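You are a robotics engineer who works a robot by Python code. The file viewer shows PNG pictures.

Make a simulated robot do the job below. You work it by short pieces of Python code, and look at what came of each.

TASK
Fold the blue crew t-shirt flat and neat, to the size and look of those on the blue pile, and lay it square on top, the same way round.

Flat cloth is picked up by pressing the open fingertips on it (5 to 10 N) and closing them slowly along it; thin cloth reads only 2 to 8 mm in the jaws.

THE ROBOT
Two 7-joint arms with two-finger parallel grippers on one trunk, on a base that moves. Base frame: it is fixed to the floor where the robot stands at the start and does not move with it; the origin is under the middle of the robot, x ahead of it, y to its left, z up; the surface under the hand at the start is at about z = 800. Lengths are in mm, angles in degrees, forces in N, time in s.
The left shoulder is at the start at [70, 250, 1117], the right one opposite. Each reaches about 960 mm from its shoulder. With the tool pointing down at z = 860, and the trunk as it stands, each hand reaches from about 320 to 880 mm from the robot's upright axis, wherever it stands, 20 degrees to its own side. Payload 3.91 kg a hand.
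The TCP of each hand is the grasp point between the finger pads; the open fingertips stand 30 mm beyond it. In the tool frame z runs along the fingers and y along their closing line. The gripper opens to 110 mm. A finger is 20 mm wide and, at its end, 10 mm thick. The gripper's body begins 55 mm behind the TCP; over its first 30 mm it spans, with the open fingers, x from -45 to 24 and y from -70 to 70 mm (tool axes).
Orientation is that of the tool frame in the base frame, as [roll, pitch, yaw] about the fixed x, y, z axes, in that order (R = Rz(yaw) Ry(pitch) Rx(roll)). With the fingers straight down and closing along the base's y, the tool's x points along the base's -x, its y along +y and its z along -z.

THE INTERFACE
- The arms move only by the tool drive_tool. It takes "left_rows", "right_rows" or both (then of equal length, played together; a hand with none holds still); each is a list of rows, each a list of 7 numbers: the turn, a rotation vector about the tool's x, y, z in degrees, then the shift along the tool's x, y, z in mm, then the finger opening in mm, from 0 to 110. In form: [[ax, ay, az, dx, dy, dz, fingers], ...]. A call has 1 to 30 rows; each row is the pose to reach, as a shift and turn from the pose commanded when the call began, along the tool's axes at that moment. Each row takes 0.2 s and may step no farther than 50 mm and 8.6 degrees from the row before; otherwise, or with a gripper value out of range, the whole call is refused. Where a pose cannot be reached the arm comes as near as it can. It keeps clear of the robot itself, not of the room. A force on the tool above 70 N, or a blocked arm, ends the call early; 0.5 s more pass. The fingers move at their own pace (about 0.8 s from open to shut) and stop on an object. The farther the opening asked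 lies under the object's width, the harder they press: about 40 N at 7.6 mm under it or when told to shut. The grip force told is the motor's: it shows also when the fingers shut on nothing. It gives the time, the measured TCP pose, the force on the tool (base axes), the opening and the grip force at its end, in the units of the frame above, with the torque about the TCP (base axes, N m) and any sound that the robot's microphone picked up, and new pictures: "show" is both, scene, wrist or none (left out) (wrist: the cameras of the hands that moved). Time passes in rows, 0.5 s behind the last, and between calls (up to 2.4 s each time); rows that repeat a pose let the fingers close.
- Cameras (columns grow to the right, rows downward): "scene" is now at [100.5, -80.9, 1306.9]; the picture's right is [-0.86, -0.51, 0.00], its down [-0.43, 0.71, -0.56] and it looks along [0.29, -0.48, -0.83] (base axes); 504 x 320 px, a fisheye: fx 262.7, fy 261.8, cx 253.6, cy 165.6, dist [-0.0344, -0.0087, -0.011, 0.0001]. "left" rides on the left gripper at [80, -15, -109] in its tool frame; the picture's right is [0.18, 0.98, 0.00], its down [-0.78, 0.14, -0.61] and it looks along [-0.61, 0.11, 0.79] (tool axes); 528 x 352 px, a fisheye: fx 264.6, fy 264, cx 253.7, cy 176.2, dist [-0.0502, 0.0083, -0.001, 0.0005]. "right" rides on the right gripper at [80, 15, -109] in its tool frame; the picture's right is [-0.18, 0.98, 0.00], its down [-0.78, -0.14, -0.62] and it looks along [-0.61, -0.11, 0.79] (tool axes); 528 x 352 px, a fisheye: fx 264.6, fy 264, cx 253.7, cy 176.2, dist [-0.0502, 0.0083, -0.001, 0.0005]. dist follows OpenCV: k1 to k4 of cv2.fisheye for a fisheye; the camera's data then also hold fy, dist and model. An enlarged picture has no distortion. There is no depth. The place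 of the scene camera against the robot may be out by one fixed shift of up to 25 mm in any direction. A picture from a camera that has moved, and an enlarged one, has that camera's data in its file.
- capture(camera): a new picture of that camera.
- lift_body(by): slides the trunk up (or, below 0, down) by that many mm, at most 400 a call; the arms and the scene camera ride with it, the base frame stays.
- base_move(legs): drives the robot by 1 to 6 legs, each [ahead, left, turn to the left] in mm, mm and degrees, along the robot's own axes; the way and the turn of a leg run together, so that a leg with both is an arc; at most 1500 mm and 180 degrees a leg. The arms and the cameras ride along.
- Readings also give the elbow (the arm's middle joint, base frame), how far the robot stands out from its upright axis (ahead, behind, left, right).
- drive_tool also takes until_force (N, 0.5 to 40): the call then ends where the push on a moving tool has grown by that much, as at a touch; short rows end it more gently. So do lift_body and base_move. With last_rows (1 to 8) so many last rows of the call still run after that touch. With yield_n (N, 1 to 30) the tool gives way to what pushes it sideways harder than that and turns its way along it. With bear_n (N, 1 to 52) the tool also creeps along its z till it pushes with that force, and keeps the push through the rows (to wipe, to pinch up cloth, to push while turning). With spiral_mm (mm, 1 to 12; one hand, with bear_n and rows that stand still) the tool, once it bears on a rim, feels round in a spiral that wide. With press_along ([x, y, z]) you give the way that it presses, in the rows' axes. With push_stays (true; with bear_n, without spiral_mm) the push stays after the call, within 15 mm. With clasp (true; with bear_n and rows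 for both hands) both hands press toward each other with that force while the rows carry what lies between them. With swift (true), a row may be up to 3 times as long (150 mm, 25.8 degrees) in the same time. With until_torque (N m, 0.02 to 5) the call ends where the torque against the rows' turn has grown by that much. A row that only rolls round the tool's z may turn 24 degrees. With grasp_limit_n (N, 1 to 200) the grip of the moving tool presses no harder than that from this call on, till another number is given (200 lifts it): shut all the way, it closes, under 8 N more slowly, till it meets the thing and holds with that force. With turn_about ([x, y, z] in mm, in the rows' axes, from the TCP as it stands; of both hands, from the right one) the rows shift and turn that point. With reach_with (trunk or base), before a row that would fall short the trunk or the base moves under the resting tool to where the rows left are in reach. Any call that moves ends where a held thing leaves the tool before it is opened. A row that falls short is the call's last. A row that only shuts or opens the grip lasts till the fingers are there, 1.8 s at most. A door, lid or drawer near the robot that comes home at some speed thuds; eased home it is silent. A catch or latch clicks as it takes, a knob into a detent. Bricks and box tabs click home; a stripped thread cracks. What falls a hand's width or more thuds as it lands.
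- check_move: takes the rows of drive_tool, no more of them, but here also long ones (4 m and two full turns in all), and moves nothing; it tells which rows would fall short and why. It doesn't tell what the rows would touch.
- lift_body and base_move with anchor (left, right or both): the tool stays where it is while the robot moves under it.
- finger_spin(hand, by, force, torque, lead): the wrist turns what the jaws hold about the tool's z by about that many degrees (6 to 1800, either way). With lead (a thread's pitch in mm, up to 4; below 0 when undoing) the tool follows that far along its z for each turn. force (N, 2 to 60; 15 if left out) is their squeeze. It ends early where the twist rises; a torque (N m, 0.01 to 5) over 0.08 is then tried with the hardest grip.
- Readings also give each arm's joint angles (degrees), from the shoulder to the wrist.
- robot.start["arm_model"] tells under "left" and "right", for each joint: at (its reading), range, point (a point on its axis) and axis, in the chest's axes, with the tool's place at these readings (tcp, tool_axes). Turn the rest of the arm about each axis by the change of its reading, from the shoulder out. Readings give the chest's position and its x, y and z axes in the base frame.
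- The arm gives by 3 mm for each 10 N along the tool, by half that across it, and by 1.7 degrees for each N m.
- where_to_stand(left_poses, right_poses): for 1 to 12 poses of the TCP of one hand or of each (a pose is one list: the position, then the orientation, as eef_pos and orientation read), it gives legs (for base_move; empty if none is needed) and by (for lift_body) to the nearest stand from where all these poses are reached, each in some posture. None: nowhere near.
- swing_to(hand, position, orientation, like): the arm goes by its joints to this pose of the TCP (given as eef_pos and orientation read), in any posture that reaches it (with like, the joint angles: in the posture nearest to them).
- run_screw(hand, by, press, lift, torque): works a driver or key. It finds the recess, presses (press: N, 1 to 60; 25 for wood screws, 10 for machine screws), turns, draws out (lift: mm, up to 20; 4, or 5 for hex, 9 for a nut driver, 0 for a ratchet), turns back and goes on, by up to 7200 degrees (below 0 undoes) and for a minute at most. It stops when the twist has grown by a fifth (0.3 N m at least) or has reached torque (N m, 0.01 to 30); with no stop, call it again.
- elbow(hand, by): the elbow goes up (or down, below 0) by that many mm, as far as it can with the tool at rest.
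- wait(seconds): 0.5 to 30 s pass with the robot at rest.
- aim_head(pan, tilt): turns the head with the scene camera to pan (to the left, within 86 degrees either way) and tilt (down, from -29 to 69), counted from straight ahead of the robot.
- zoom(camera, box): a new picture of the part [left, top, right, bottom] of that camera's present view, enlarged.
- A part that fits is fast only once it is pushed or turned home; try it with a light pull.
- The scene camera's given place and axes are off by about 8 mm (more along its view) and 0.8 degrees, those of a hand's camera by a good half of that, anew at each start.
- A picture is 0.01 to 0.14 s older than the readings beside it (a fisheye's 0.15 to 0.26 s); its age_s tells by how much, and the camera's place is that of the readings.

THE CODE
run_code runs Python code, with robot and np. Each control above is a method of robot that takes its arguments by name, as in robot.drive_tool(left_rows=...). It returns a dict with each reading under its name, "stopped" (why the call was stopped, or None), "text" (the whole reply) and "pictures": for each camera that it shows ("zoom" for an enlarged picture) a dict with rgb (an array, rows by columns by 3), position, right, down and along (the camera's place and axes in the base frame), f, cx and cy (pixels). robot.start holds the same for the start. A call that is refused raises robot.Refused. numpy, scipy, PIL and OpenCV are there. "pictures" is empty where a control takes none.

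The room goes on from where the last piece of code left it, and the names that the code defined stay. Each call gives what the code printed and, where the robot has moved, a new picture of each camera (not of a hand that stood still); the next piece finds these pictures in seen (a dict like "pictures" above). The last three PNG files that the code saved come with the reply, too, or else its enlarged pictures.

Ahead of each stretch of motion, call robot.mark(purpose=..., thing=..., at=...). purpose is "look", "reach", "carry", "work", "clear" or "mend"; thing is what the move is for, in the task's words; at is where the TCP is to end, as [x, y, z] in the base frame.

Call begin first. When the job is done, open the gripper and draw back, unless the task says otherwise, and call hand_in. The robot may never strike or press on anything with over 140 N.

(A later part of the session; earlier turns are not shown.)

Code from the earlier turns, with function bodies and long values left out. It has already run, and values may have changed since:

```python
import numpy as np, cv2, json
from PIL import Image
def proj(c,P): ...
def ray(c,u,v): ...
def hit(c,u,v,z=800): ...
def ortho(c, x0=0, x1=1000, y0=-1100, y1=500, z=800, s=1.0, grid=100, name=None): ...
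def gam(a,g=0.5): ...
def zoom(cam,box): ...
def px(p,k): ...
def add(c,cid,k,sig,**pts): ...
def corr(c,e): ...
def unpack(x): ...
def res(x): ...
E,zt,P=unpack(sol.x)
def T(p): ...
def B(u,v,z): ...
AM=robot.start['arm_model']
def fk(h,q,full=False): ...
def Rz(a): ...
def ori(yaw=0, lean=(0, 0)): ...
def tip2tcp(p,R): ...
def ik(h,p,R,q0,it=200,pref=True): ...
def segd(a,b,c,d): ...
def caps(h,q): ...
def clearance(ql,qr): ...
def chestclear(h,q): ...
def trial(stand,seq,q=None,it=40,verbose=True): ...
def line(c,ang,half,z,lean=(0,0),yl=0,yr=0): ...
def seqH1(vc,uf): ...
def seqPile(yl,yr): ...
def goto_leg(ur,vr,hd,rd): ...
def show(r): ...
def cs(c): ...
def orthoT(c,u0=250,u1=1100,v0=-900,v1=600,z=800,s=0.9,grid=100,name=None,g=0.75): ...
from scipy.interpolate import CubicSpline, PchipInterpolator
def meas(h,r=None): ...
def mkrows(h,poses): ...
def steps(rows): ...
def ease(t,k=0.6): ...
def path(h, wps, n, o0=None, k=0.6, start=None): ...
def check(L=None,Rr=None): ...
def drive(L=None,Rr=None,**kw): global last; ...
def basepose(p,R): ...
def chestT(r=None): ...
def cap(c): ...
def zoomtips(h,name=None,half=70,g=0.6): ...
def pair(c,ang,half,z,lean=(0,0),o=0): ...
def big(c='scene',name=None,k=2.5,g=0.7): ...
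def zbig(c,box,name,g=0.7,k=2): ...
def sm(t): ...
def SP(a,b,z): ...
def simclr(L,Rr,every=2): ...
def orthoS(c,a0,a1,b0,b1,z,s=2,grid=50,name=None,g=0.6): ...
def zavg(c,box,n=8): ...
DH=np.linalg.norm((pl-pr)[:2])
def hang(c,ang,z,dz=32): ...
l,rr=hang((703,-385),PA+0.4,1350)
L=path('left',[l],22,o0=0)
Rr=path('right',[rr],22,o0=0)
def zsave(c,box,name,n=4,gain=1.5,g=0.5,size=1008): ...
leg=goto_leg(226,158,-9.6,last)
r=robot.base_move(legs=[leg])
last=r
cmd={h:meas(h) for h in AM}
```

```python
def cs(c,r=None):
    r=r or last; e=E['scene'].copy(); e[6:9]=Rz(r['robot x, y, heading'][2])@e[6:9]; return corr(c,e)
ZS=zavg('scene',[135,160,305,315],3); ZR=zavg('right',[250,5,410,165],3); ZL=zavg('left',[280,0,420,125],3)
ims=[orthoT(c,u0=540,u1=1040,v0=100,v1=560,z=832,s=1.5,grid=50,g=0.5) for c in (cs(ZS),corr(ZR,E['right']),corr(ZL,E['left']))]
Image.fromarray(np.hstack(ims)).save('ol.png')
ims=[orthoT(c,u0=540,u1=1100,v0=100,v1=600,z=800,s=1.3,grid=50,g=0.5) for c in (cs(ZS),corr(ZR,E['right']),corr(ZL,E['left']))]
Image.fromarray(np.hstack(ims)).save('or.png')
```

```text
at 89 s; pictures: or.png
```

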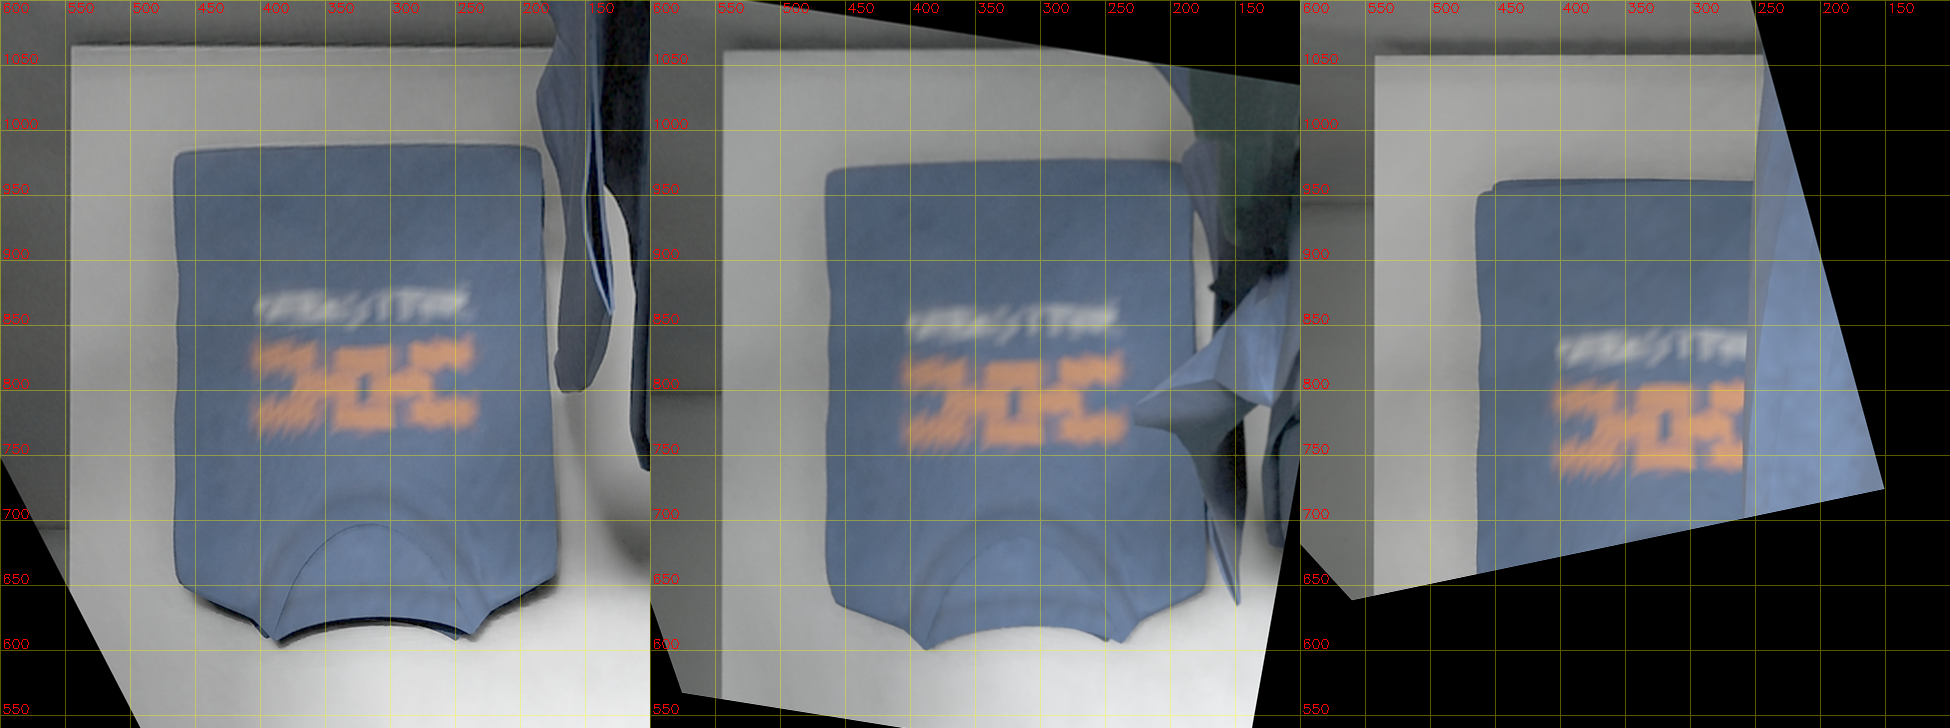

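View /workdir/runs/start0/ol.png

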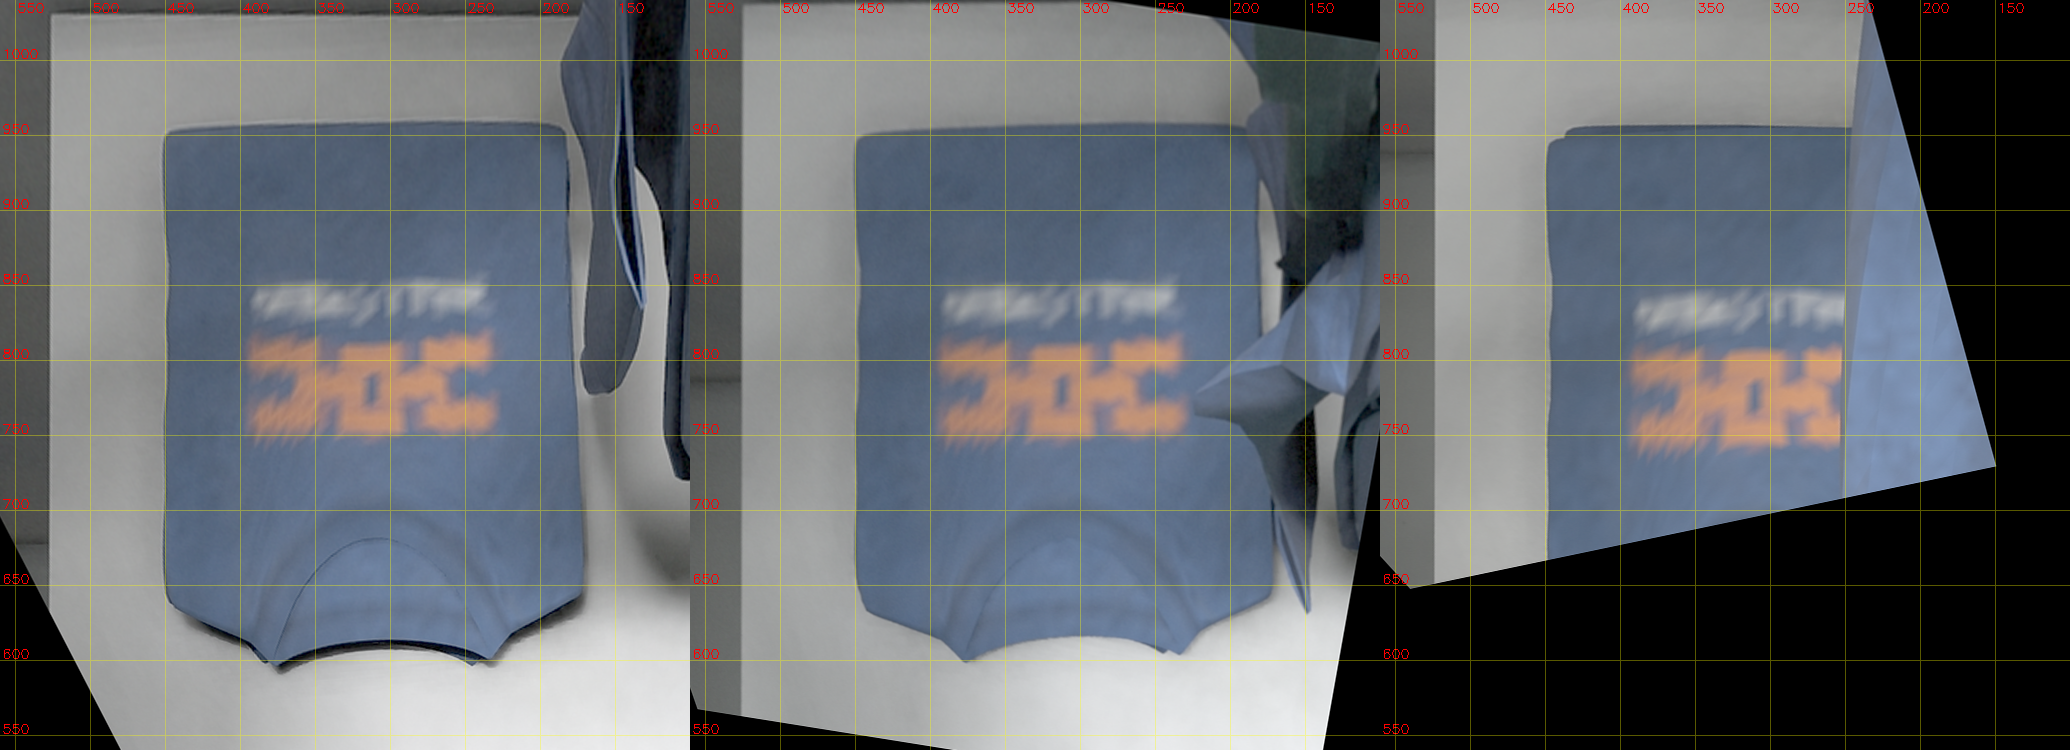

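```python
PC=np.array([777,312,834.]); PA=1.2; Fp=Rz(PA)@np.array([1.,0,0]); Gp=Rz(90)@Fp
def PP(x,y,h): return PC+x*Fp+y*Gp+[0,0,h]
XL=148; XR=XL-DH
def zz(y,h,ll,lr,w=0,o=0):
    return (PP(XL,y,h+4),ori(PA,-ll*Gp[:2]),o),(PP(XR,y+30*w,h-1-32*(1-w)),ori(PA,-lr*Gp[:2]),o)
def curve(pts,n,k=0.5):
    pts=np.array(pts,float); s=np.r_[0,np.cumsum(np.linalg.norm(np.diff(pts[:,:2],axis=0),axis=1))]
    return PchipInterpolator(s/s[-1],pts)(np.clip(ease(np.arange(1,n+1)/n,k),0,1))
y0=(cmd['left'][0]-PC)@Gp; print('y0',y0,(cmd['left'][0]-PC)@Fp)
c1=curve([(y0,516,0,0,0),(-112,504,6,6,0),(-62,468,12,12,0),(-2,408,18,18,0),(58,348,24,24,0),(108,298,28,28,0),(138,268,30,30,0)],24)
c2=curve([(138,268,30,30,0),(112,252,30,30,0),(62,200,30,32,0),(12,150,30,34,0),(-38,100,30,38,0.15),(-86,50,30,42,0.6),(-114,22,30,45,1)],24)
L1,R1=map(list,zip(*[zz(*a) for a in c1])); L2,R2=map(list,zip(*[zz(*a) for a in c2]))
# ease the small lengthwise shift in
for ps,h in ((L1,'left'),(R1,'right')):
    dx=(cmd[h][0]-ps[0][0])@Fp
    for i in range(6): ps[i]=(ps[i][0]+dx*Fp*(1-(i+1)/6),ps[i][1],0)
simclr(L1+L2,R1+R2,every=3)
check(L1,R1); check(L1[1::2]+L2[1::2],R1[1::2]+R2[1::2]);
```

```text
y0 -171.01625392118743 134.19128979664066
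clearance [80, 70, 67, 73, 74, 73, 75, 75, 80, 98, 99, 100, 100, 101, 100, 99] {'left': array([  90.3,   12.9, -118.4,   65.4,  -91.4,   91.4, -116.3]), 'right': array([  77.7,   15.7, -108.3,  104.9,   82.2,  -29.6,   76. ])}
{'left_rows': (np.float64(20.8), np.float64(1.8)), 'right_rows': (np.float64(20.8), np.float64(1.8))}
every row is in reach
{'left_rows': (np.float64(41.4), np.float64(3.6)), 'right_rows': (np.float64(41.4), np.float64(3.6))}
every row is in reach
at 89 s; pictures: scene
```

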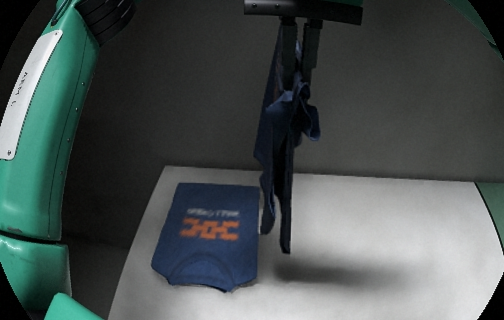

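```python
robot.mark(purpose="work",thing="blue crew t-shirt",at=basepose(*L1[-1][:2])[0])
r=drive(L1,R1)
Z=zsave('scene',[100,110,290,310],'z1.png',n=2,gain=1.2,g=0.55)
orthoT(cs(Z),u0=540,u1=1040,v0=100,v1=560,z=838,s=2,grid=50,g=0.5,name='o1.png')
zbig('right',[60,0,400,220],'z2.png',g=0.45);
```

```text
t 95.1 stopped None
left tip [ 921.   451.4 1105.8] z [ -1.  50. -87.] x [-100.   -2.    0.] F [ 0.2 -0.8 -0.7] open 4.6 31.4 q [ 120   42 -126   87  -88  100 -133] elb [ 649.5  585.  1370. ]
right tip [ 661.5  447.  1069.4] z [ -1.  50. -87.] x [-100.   -2.   -0.] F [-0.4 -0.3 -0.9] open 7.0 21.5 q [ 98 -18 -91  82  98 -58  89] elb [ 641.5  -34.8 1274.8]
base [225.3 141.4] -10.0 chest z 1225.7
["left joints allow a turn about the tool's z of: [30.0, -300.0]", "right joints allow a turn about the tool's z of: [90.0, -260.0]"]
at 96 s; pictures: scene, right, left, z1.png, o1.png, z2.png
```

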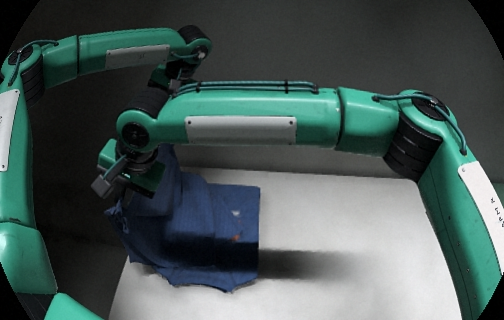

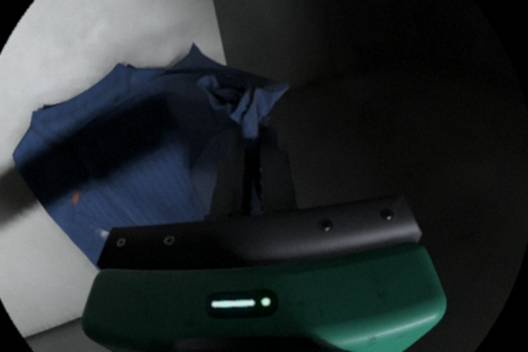

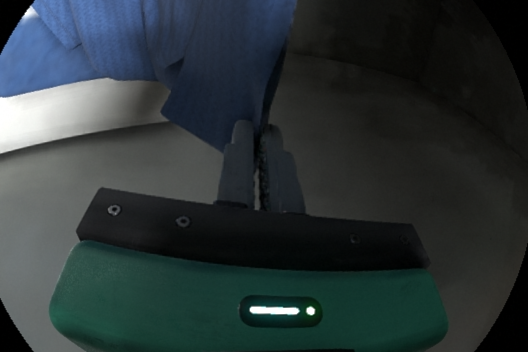

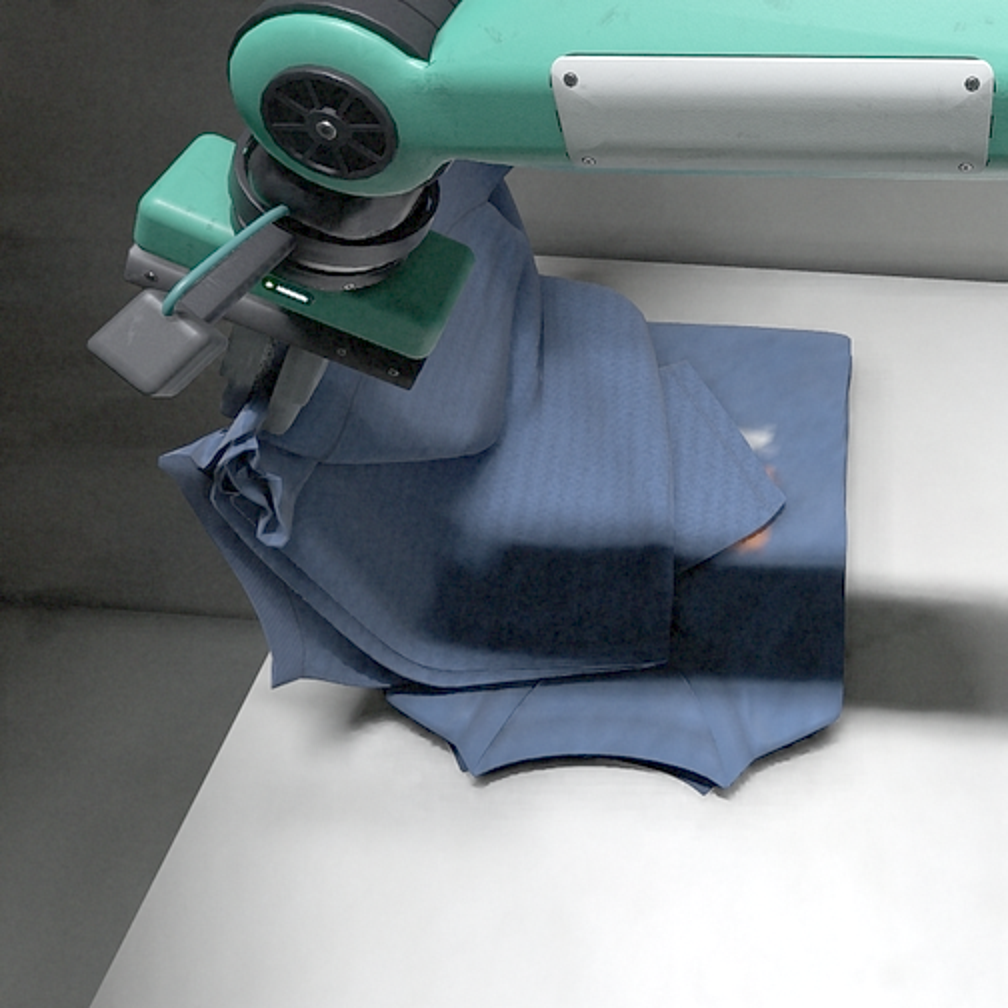

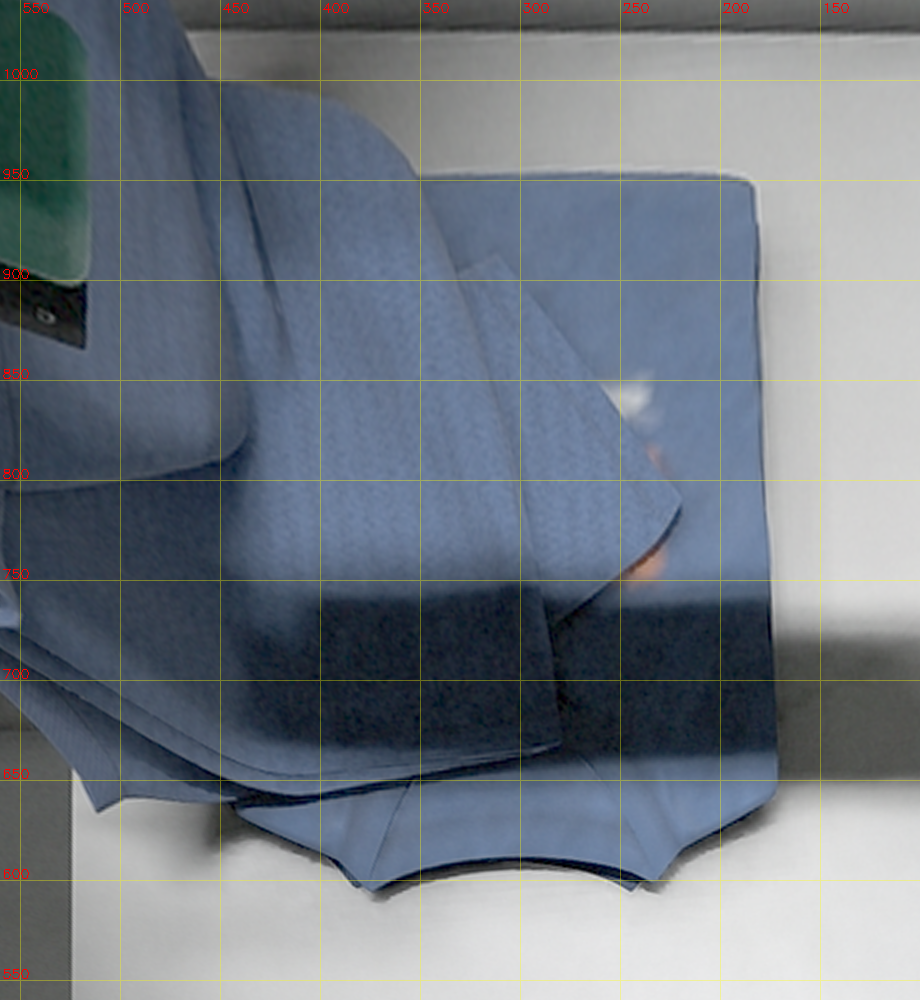

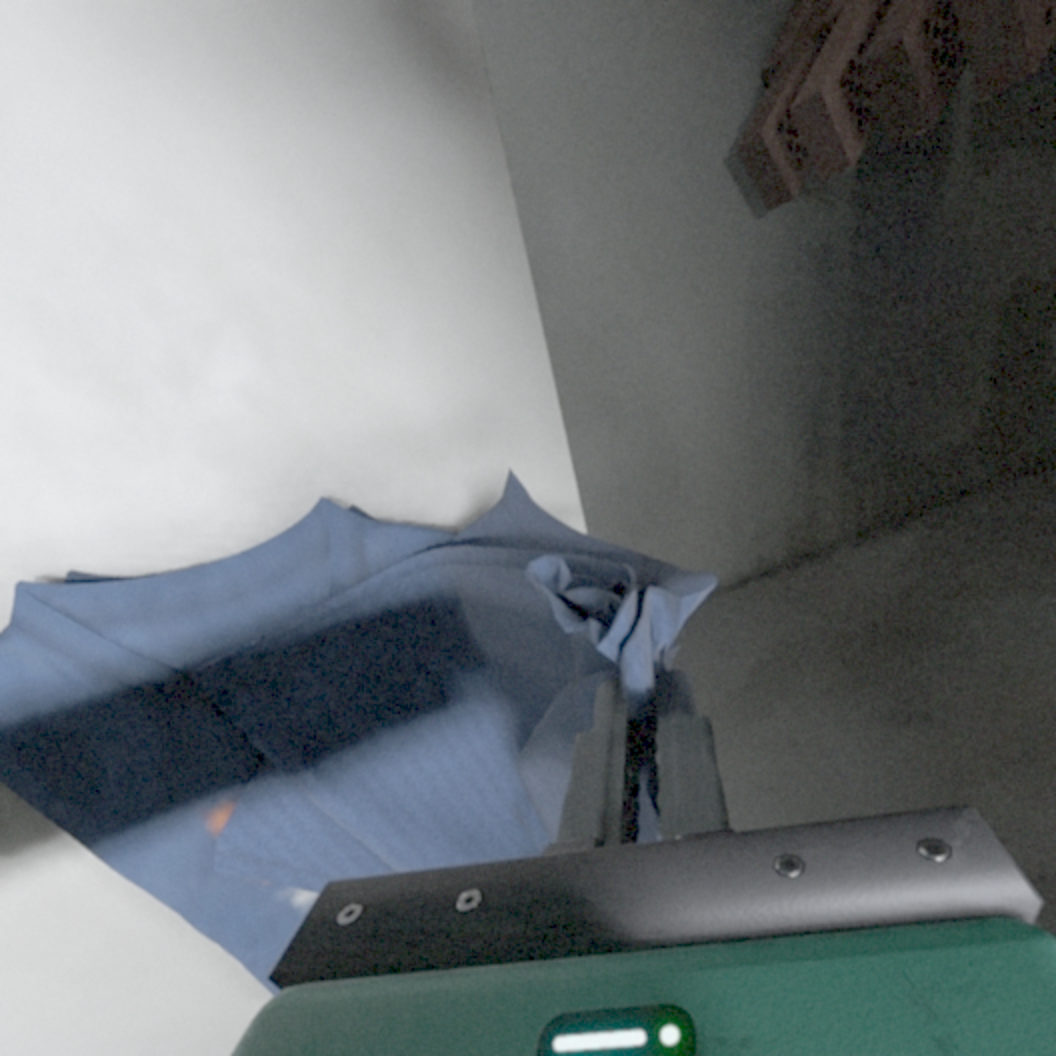

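```python
c2=curve([(138,268,30,30,0),(110,252,30,30,0),(58,200,30,32,0),(8,150,30,34,0),(-42,100,30,38,0.15),(-88,52,30,42,0.6),(-112,28,30,45,1)],26)
L2,R2=map(list,zip(*[zz(*a) for a in c2]))
t=check(L2,R2)
if 'every row' in t:
    robot.mark(purpose="work",thing="blue crew t-shirt",at=basepose(*L2[-1][:2])[0])
    r=drive(L2,R2)
    Z=zsave('scene',[125,150,295,310],'z1.png',n=2,gain=1.2,g=0.55)
    orthoT(cs(Z),u0=540,u1=1040,v0=100,v1=560,z=848,s=2,grid=50,g=0.5,name='o1.png')
    zsave('right',[150,0,450,230],'z2.png',n=2,gain=1.3,g=0.5,size=1056)
```

```text
{'left_rows': (np.float64(16.7), np.float64(0.0)), 'right_rows': (np.float64(17.0), np.float64(1.0))}
every row is in reach
t 102.1 stopped None
left tip [926.5 201.4 865.9] z [ -1.  50. -86.] x [-100.   -2.    0.] F [ 0.5 -0.3  0.4] open 4.9 31.4 q [  92   10 -123   64  -87   89 -116] elb [ 739.   364.3 1227.9]
right tip [666.1 226.5 860.9] z [ -2.  71. -71.] x [-100.   -2.    0.] F [-1.3 -1.2 -0.5] open 7.0 21.5 q [  76   17 -107  106   82  -29   74] elb [ 605.8 -277.2 1129. ]
base [225.3 141.4] -10.0 chest z 1225.7
["left joints allow a turn about the tool's z of: [50.0, -290.0]", "right joints allow a turn about the tool's z of: [100.0, -240.0]"]
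at 102 s; pictures: scene, right, left, z1.png, o1.png, z2.png
```

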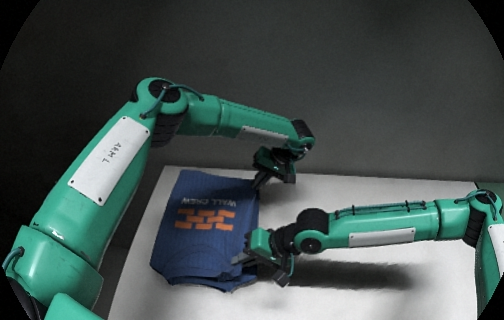

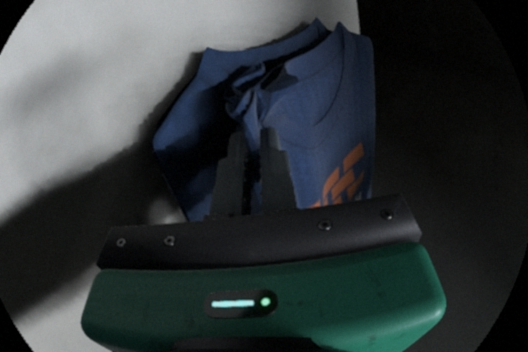

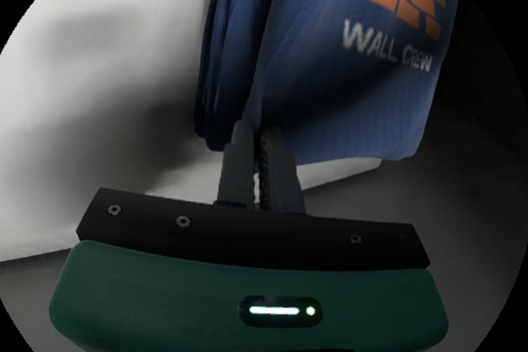

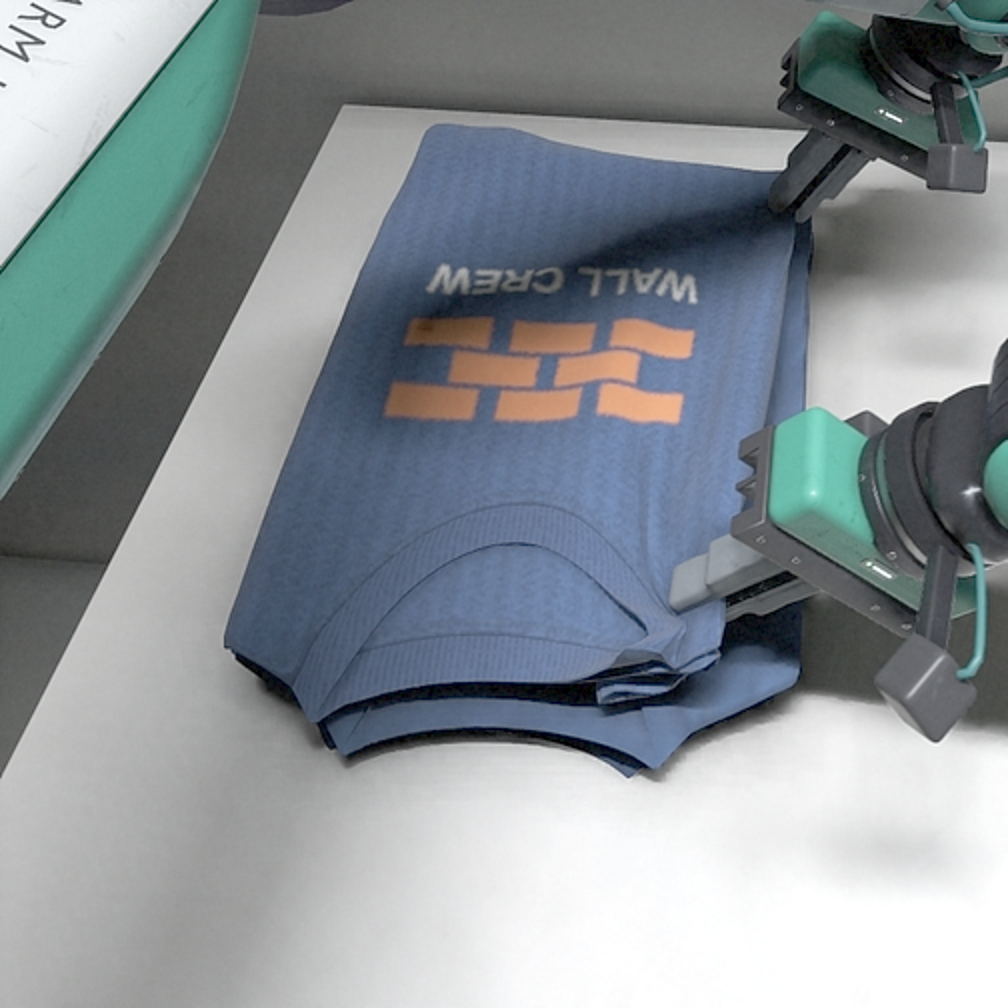

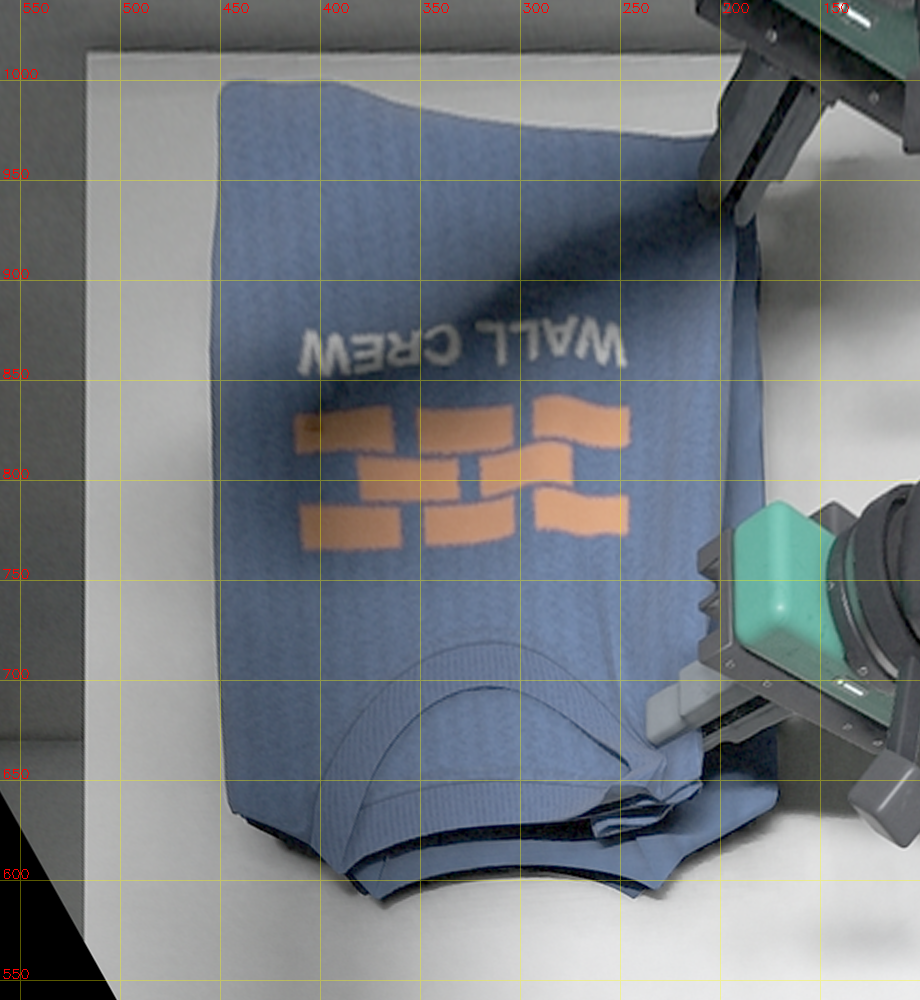

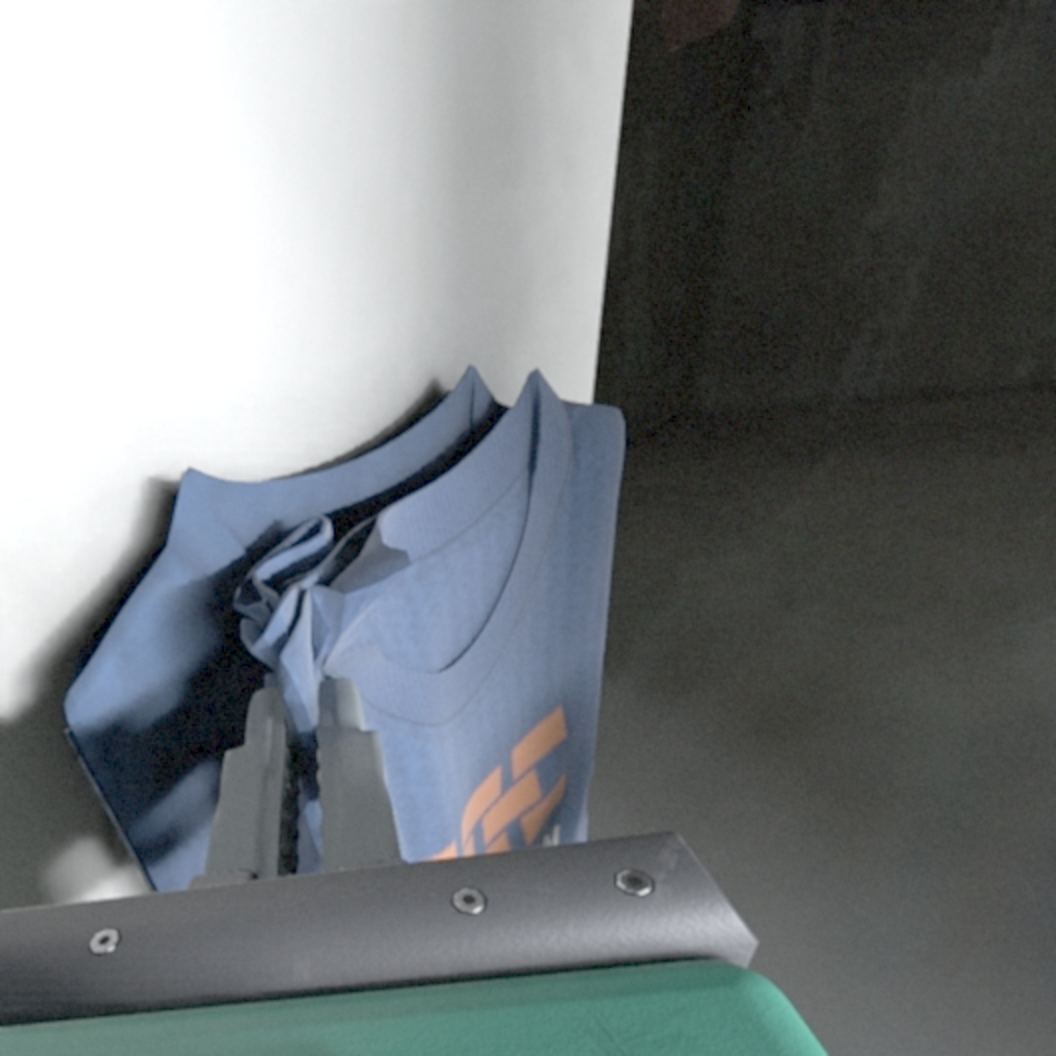

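```python
ZL=zsave('left',[250,0,470,200],'z1.png',n=3,gain=1.5,g=0.5,size=1056)
ZS2=zsave('scene',[160,155,270,235],'z2.png',n=3,gain=1.3,g=0.5)
ZR=zsave('right',[290,100,400,210],'z3.png',n=3,gain=1.5,g=0.5,size=1056)
def tri(*obs):
    A=np.zeros((3,3)); b=np.zeros(3)
    for c,p in obs:
        d=ray(c,*p); M=np.eye(3)-np.outer(d,d); A+=M; b+=M@np.asarray(c['position'])
    X=np.linalg.solve(A,b); err=[np.linalg.norm(np.cross(ray(c,*p),X-np.asarray(c['position']))) for c,p in obs]
    q=T(X)-PC; return np.array([q@Fp,q@Gp,q[2]]),np.array(err)
```

```text
at 102 s; pictures: z1.png, z2.png, z3.png
```

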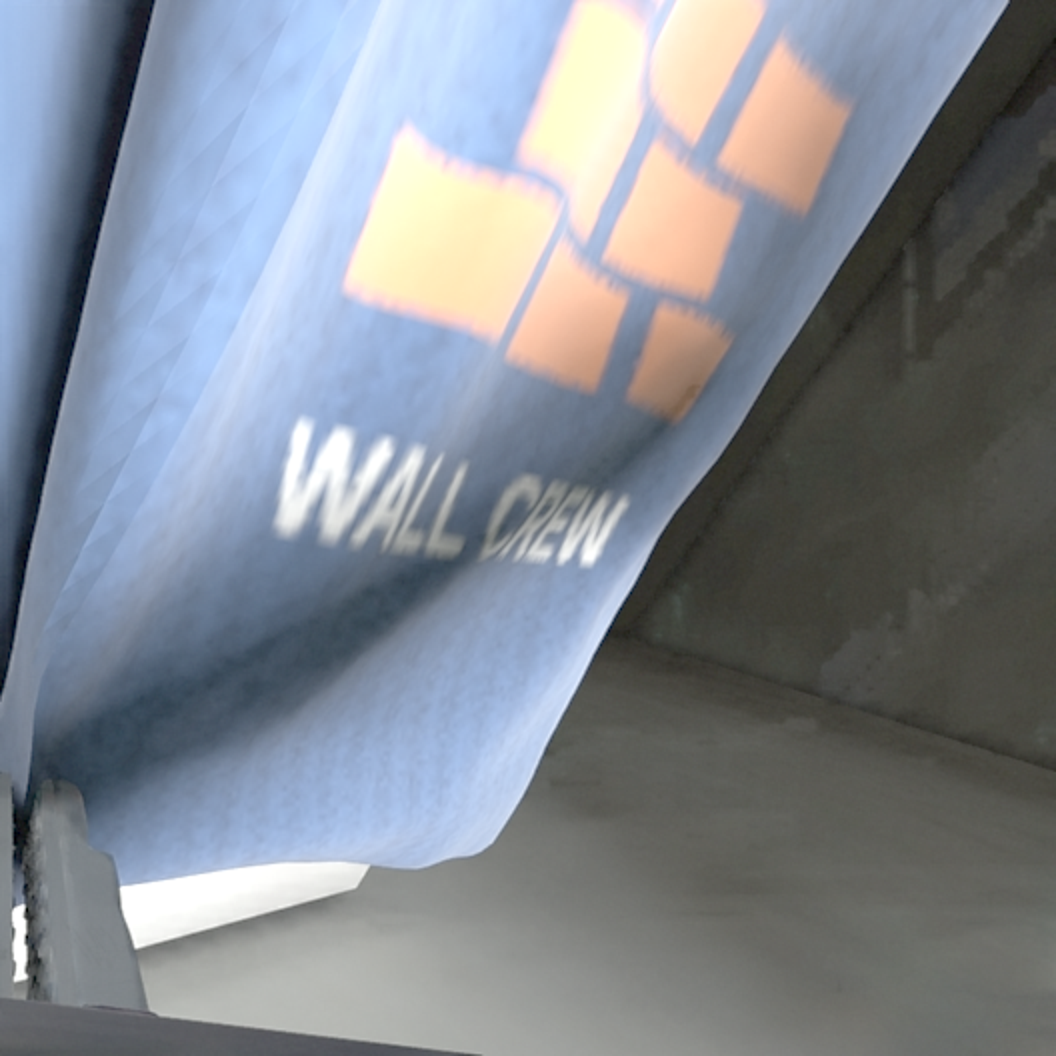

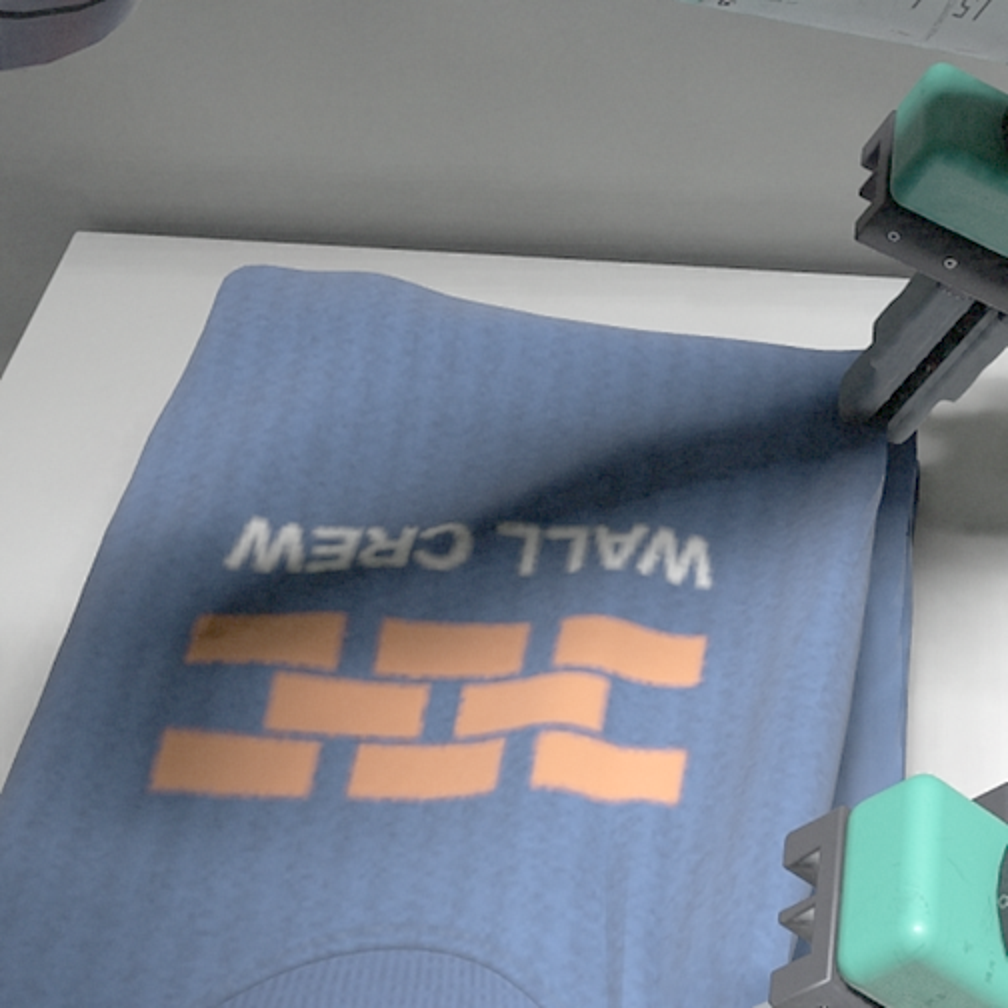

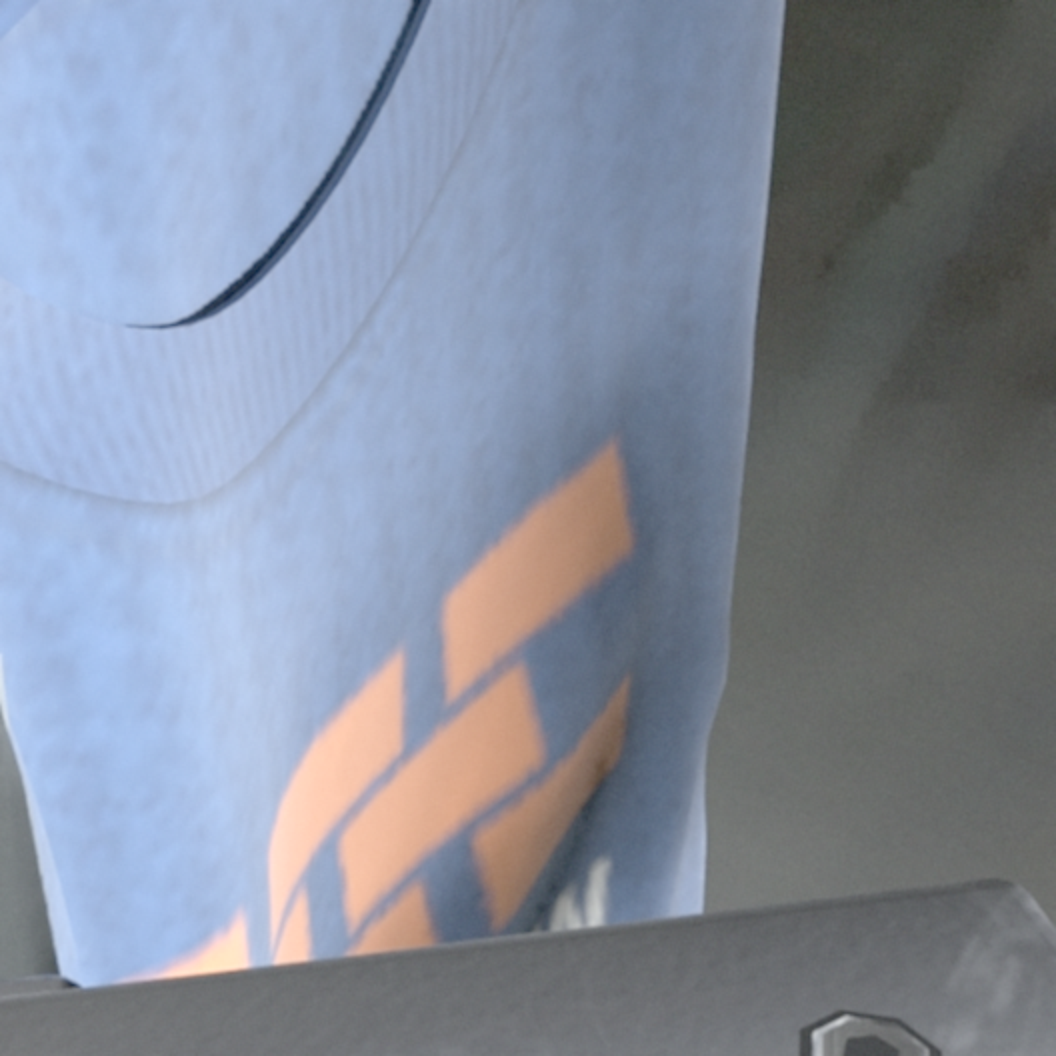

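```python
a=cs(ZS2); b=corr(ZL,E['left'])
for nm,ps,pl_ in [('far-left corner',(238,268),(495,845)),('hump',(385,274),(420,868)),('brick3 R far',(705,636),(343,290)),('brick3 R near',(698,687),(407,122)),('brick3 R-left far',(563,618),(500,340)),
                  ('brick3 mid left far',(382,620),(597,392)),('brick3 L far',(200,616),(680,422)),('brick1 L near',(150,790),(852,105)),('W end',(240,518),(597,568)),('W start',(708,538),(277,528))]:
    print(nm,*tri((a,px(ps,2)),(b,px(pl_,2))))
```

```text
far-left corner [178.2 111.4  53.3] [2.8 2.8]
hump [180.2  59.   52. ] [2.4 2.4]
brick3 R far [ 43.8 -70.3  32.2] [0.6 0.6]
brick3 R near [ 23.9 -70.2  32.7] [0.4 0.4]
brick3 R-left far [ 42.8 -26.   38. ] [1.4 1.4]
brick3 mid left far [42.3 32.3 33.3] [1.4 1.4]
brick3 L far [40.6 90.4 32.3] [1.9 1.9]
brick1 L near [-20.7  89.3  27. ] [2.1 2.1]
W end [78.7 87.1 36. ] [1.7 1.7]
W start [ 80.4 -67.7  35.3] [1.3 1.3]
at 102 s; pictures: none, as the robot has not moved
```

```python
pl,Rl=cmd['left']; pr,Rr_=cmd['right']
def off(p,y,z): return p+y*Gp+[0,0,z]
L=[(off(pl,-2,0),Rl,0),(off(pl,-4,0),Rl,0),(off(pl,-5,0),Rl,14),(off(pl,-6,0),Rl,18),(off(pl,-11,0),Rl,22),(off(pl,-20,1),Rl,26),(off(pl,-31,4),Rl,26),(off(pl,-42,12),Rl,26),(off(pl,-50,26),Rl,26),(off(pl,-55,44),Rl,26),(off(pl,-57,60),Rl,26)]
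Rr=[(off(pr,-4,0),Rr_,0),(off(pr,-9,0),Rr_,0),(off(pr,-11,0),Rr_,15),(off(pr,-15,0),Rr_,18),(off(pr,-25,0),Rr_,22),(off(pr,-39,0),Rr_,22),(off(pr,-55,1),Rr_,26),(off(pr,-71,6),Rr_,26),(off(pr,-84,18),Rr_,26),(off(pr,-92,38),Rr_,26),(off(pr,-95,56),Rr_,26)]
t=check(L,Rr)
if 'every row' in t:
    robot.mark(purpose="clear",thing="blue crew t-shirt",at=basepose(*L[-1][:2])[0])
    r=drive(L,Rr)
    Z=zsave('scene',[125,150,295,310],'z1.png',n=2,gain=1.2,g=0.55)
    ZL=zsave('left',[200,0,470,200],'z2.png',n=2,gain=1.3,g=0.5,size=1056)
    ZR=zsave('right',[170,0,450,230],'z3.png',n=2,gain=1.3,g=0.5,size=1056)
```

```text
{'left_rows': (np.float64(18.7), np.float64(0.0)), 'right_rows': (np.float64(21.5), np.float64(0.0))}
every row is in reach
t 105.6 stopped None
left tip [928.4 144.4 926. ] z [ -1.  50. -86.] x [-100.   -2.   -0.] F [ 1.4 -0.7  0.2] open 25.5 0.1 q [  95    4 -120   60  -83   94 -117] elb [ 734.   322.  1253.9]
right tip [667.5 131.9 916.9] z [ -1.  71. -70.] x [-100.   -2.   -0.] F [-1.3 -0.9 -0.4] open 25.8 0.0 q [  82   32 -105  115   95  -33   62] elb [ 559.4 -365.4 1170.1]
base [225.3 141.4] -10.0 chest z 1226.1
["left joints allow a turn about the tool's z of: [50.0, -290.0]", "right joints allow a turn about the tool's z of: [160.0, -230.0]"]
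at 106 s; pictures: scene, right, left, z1.png, z2.png, z3.png
```

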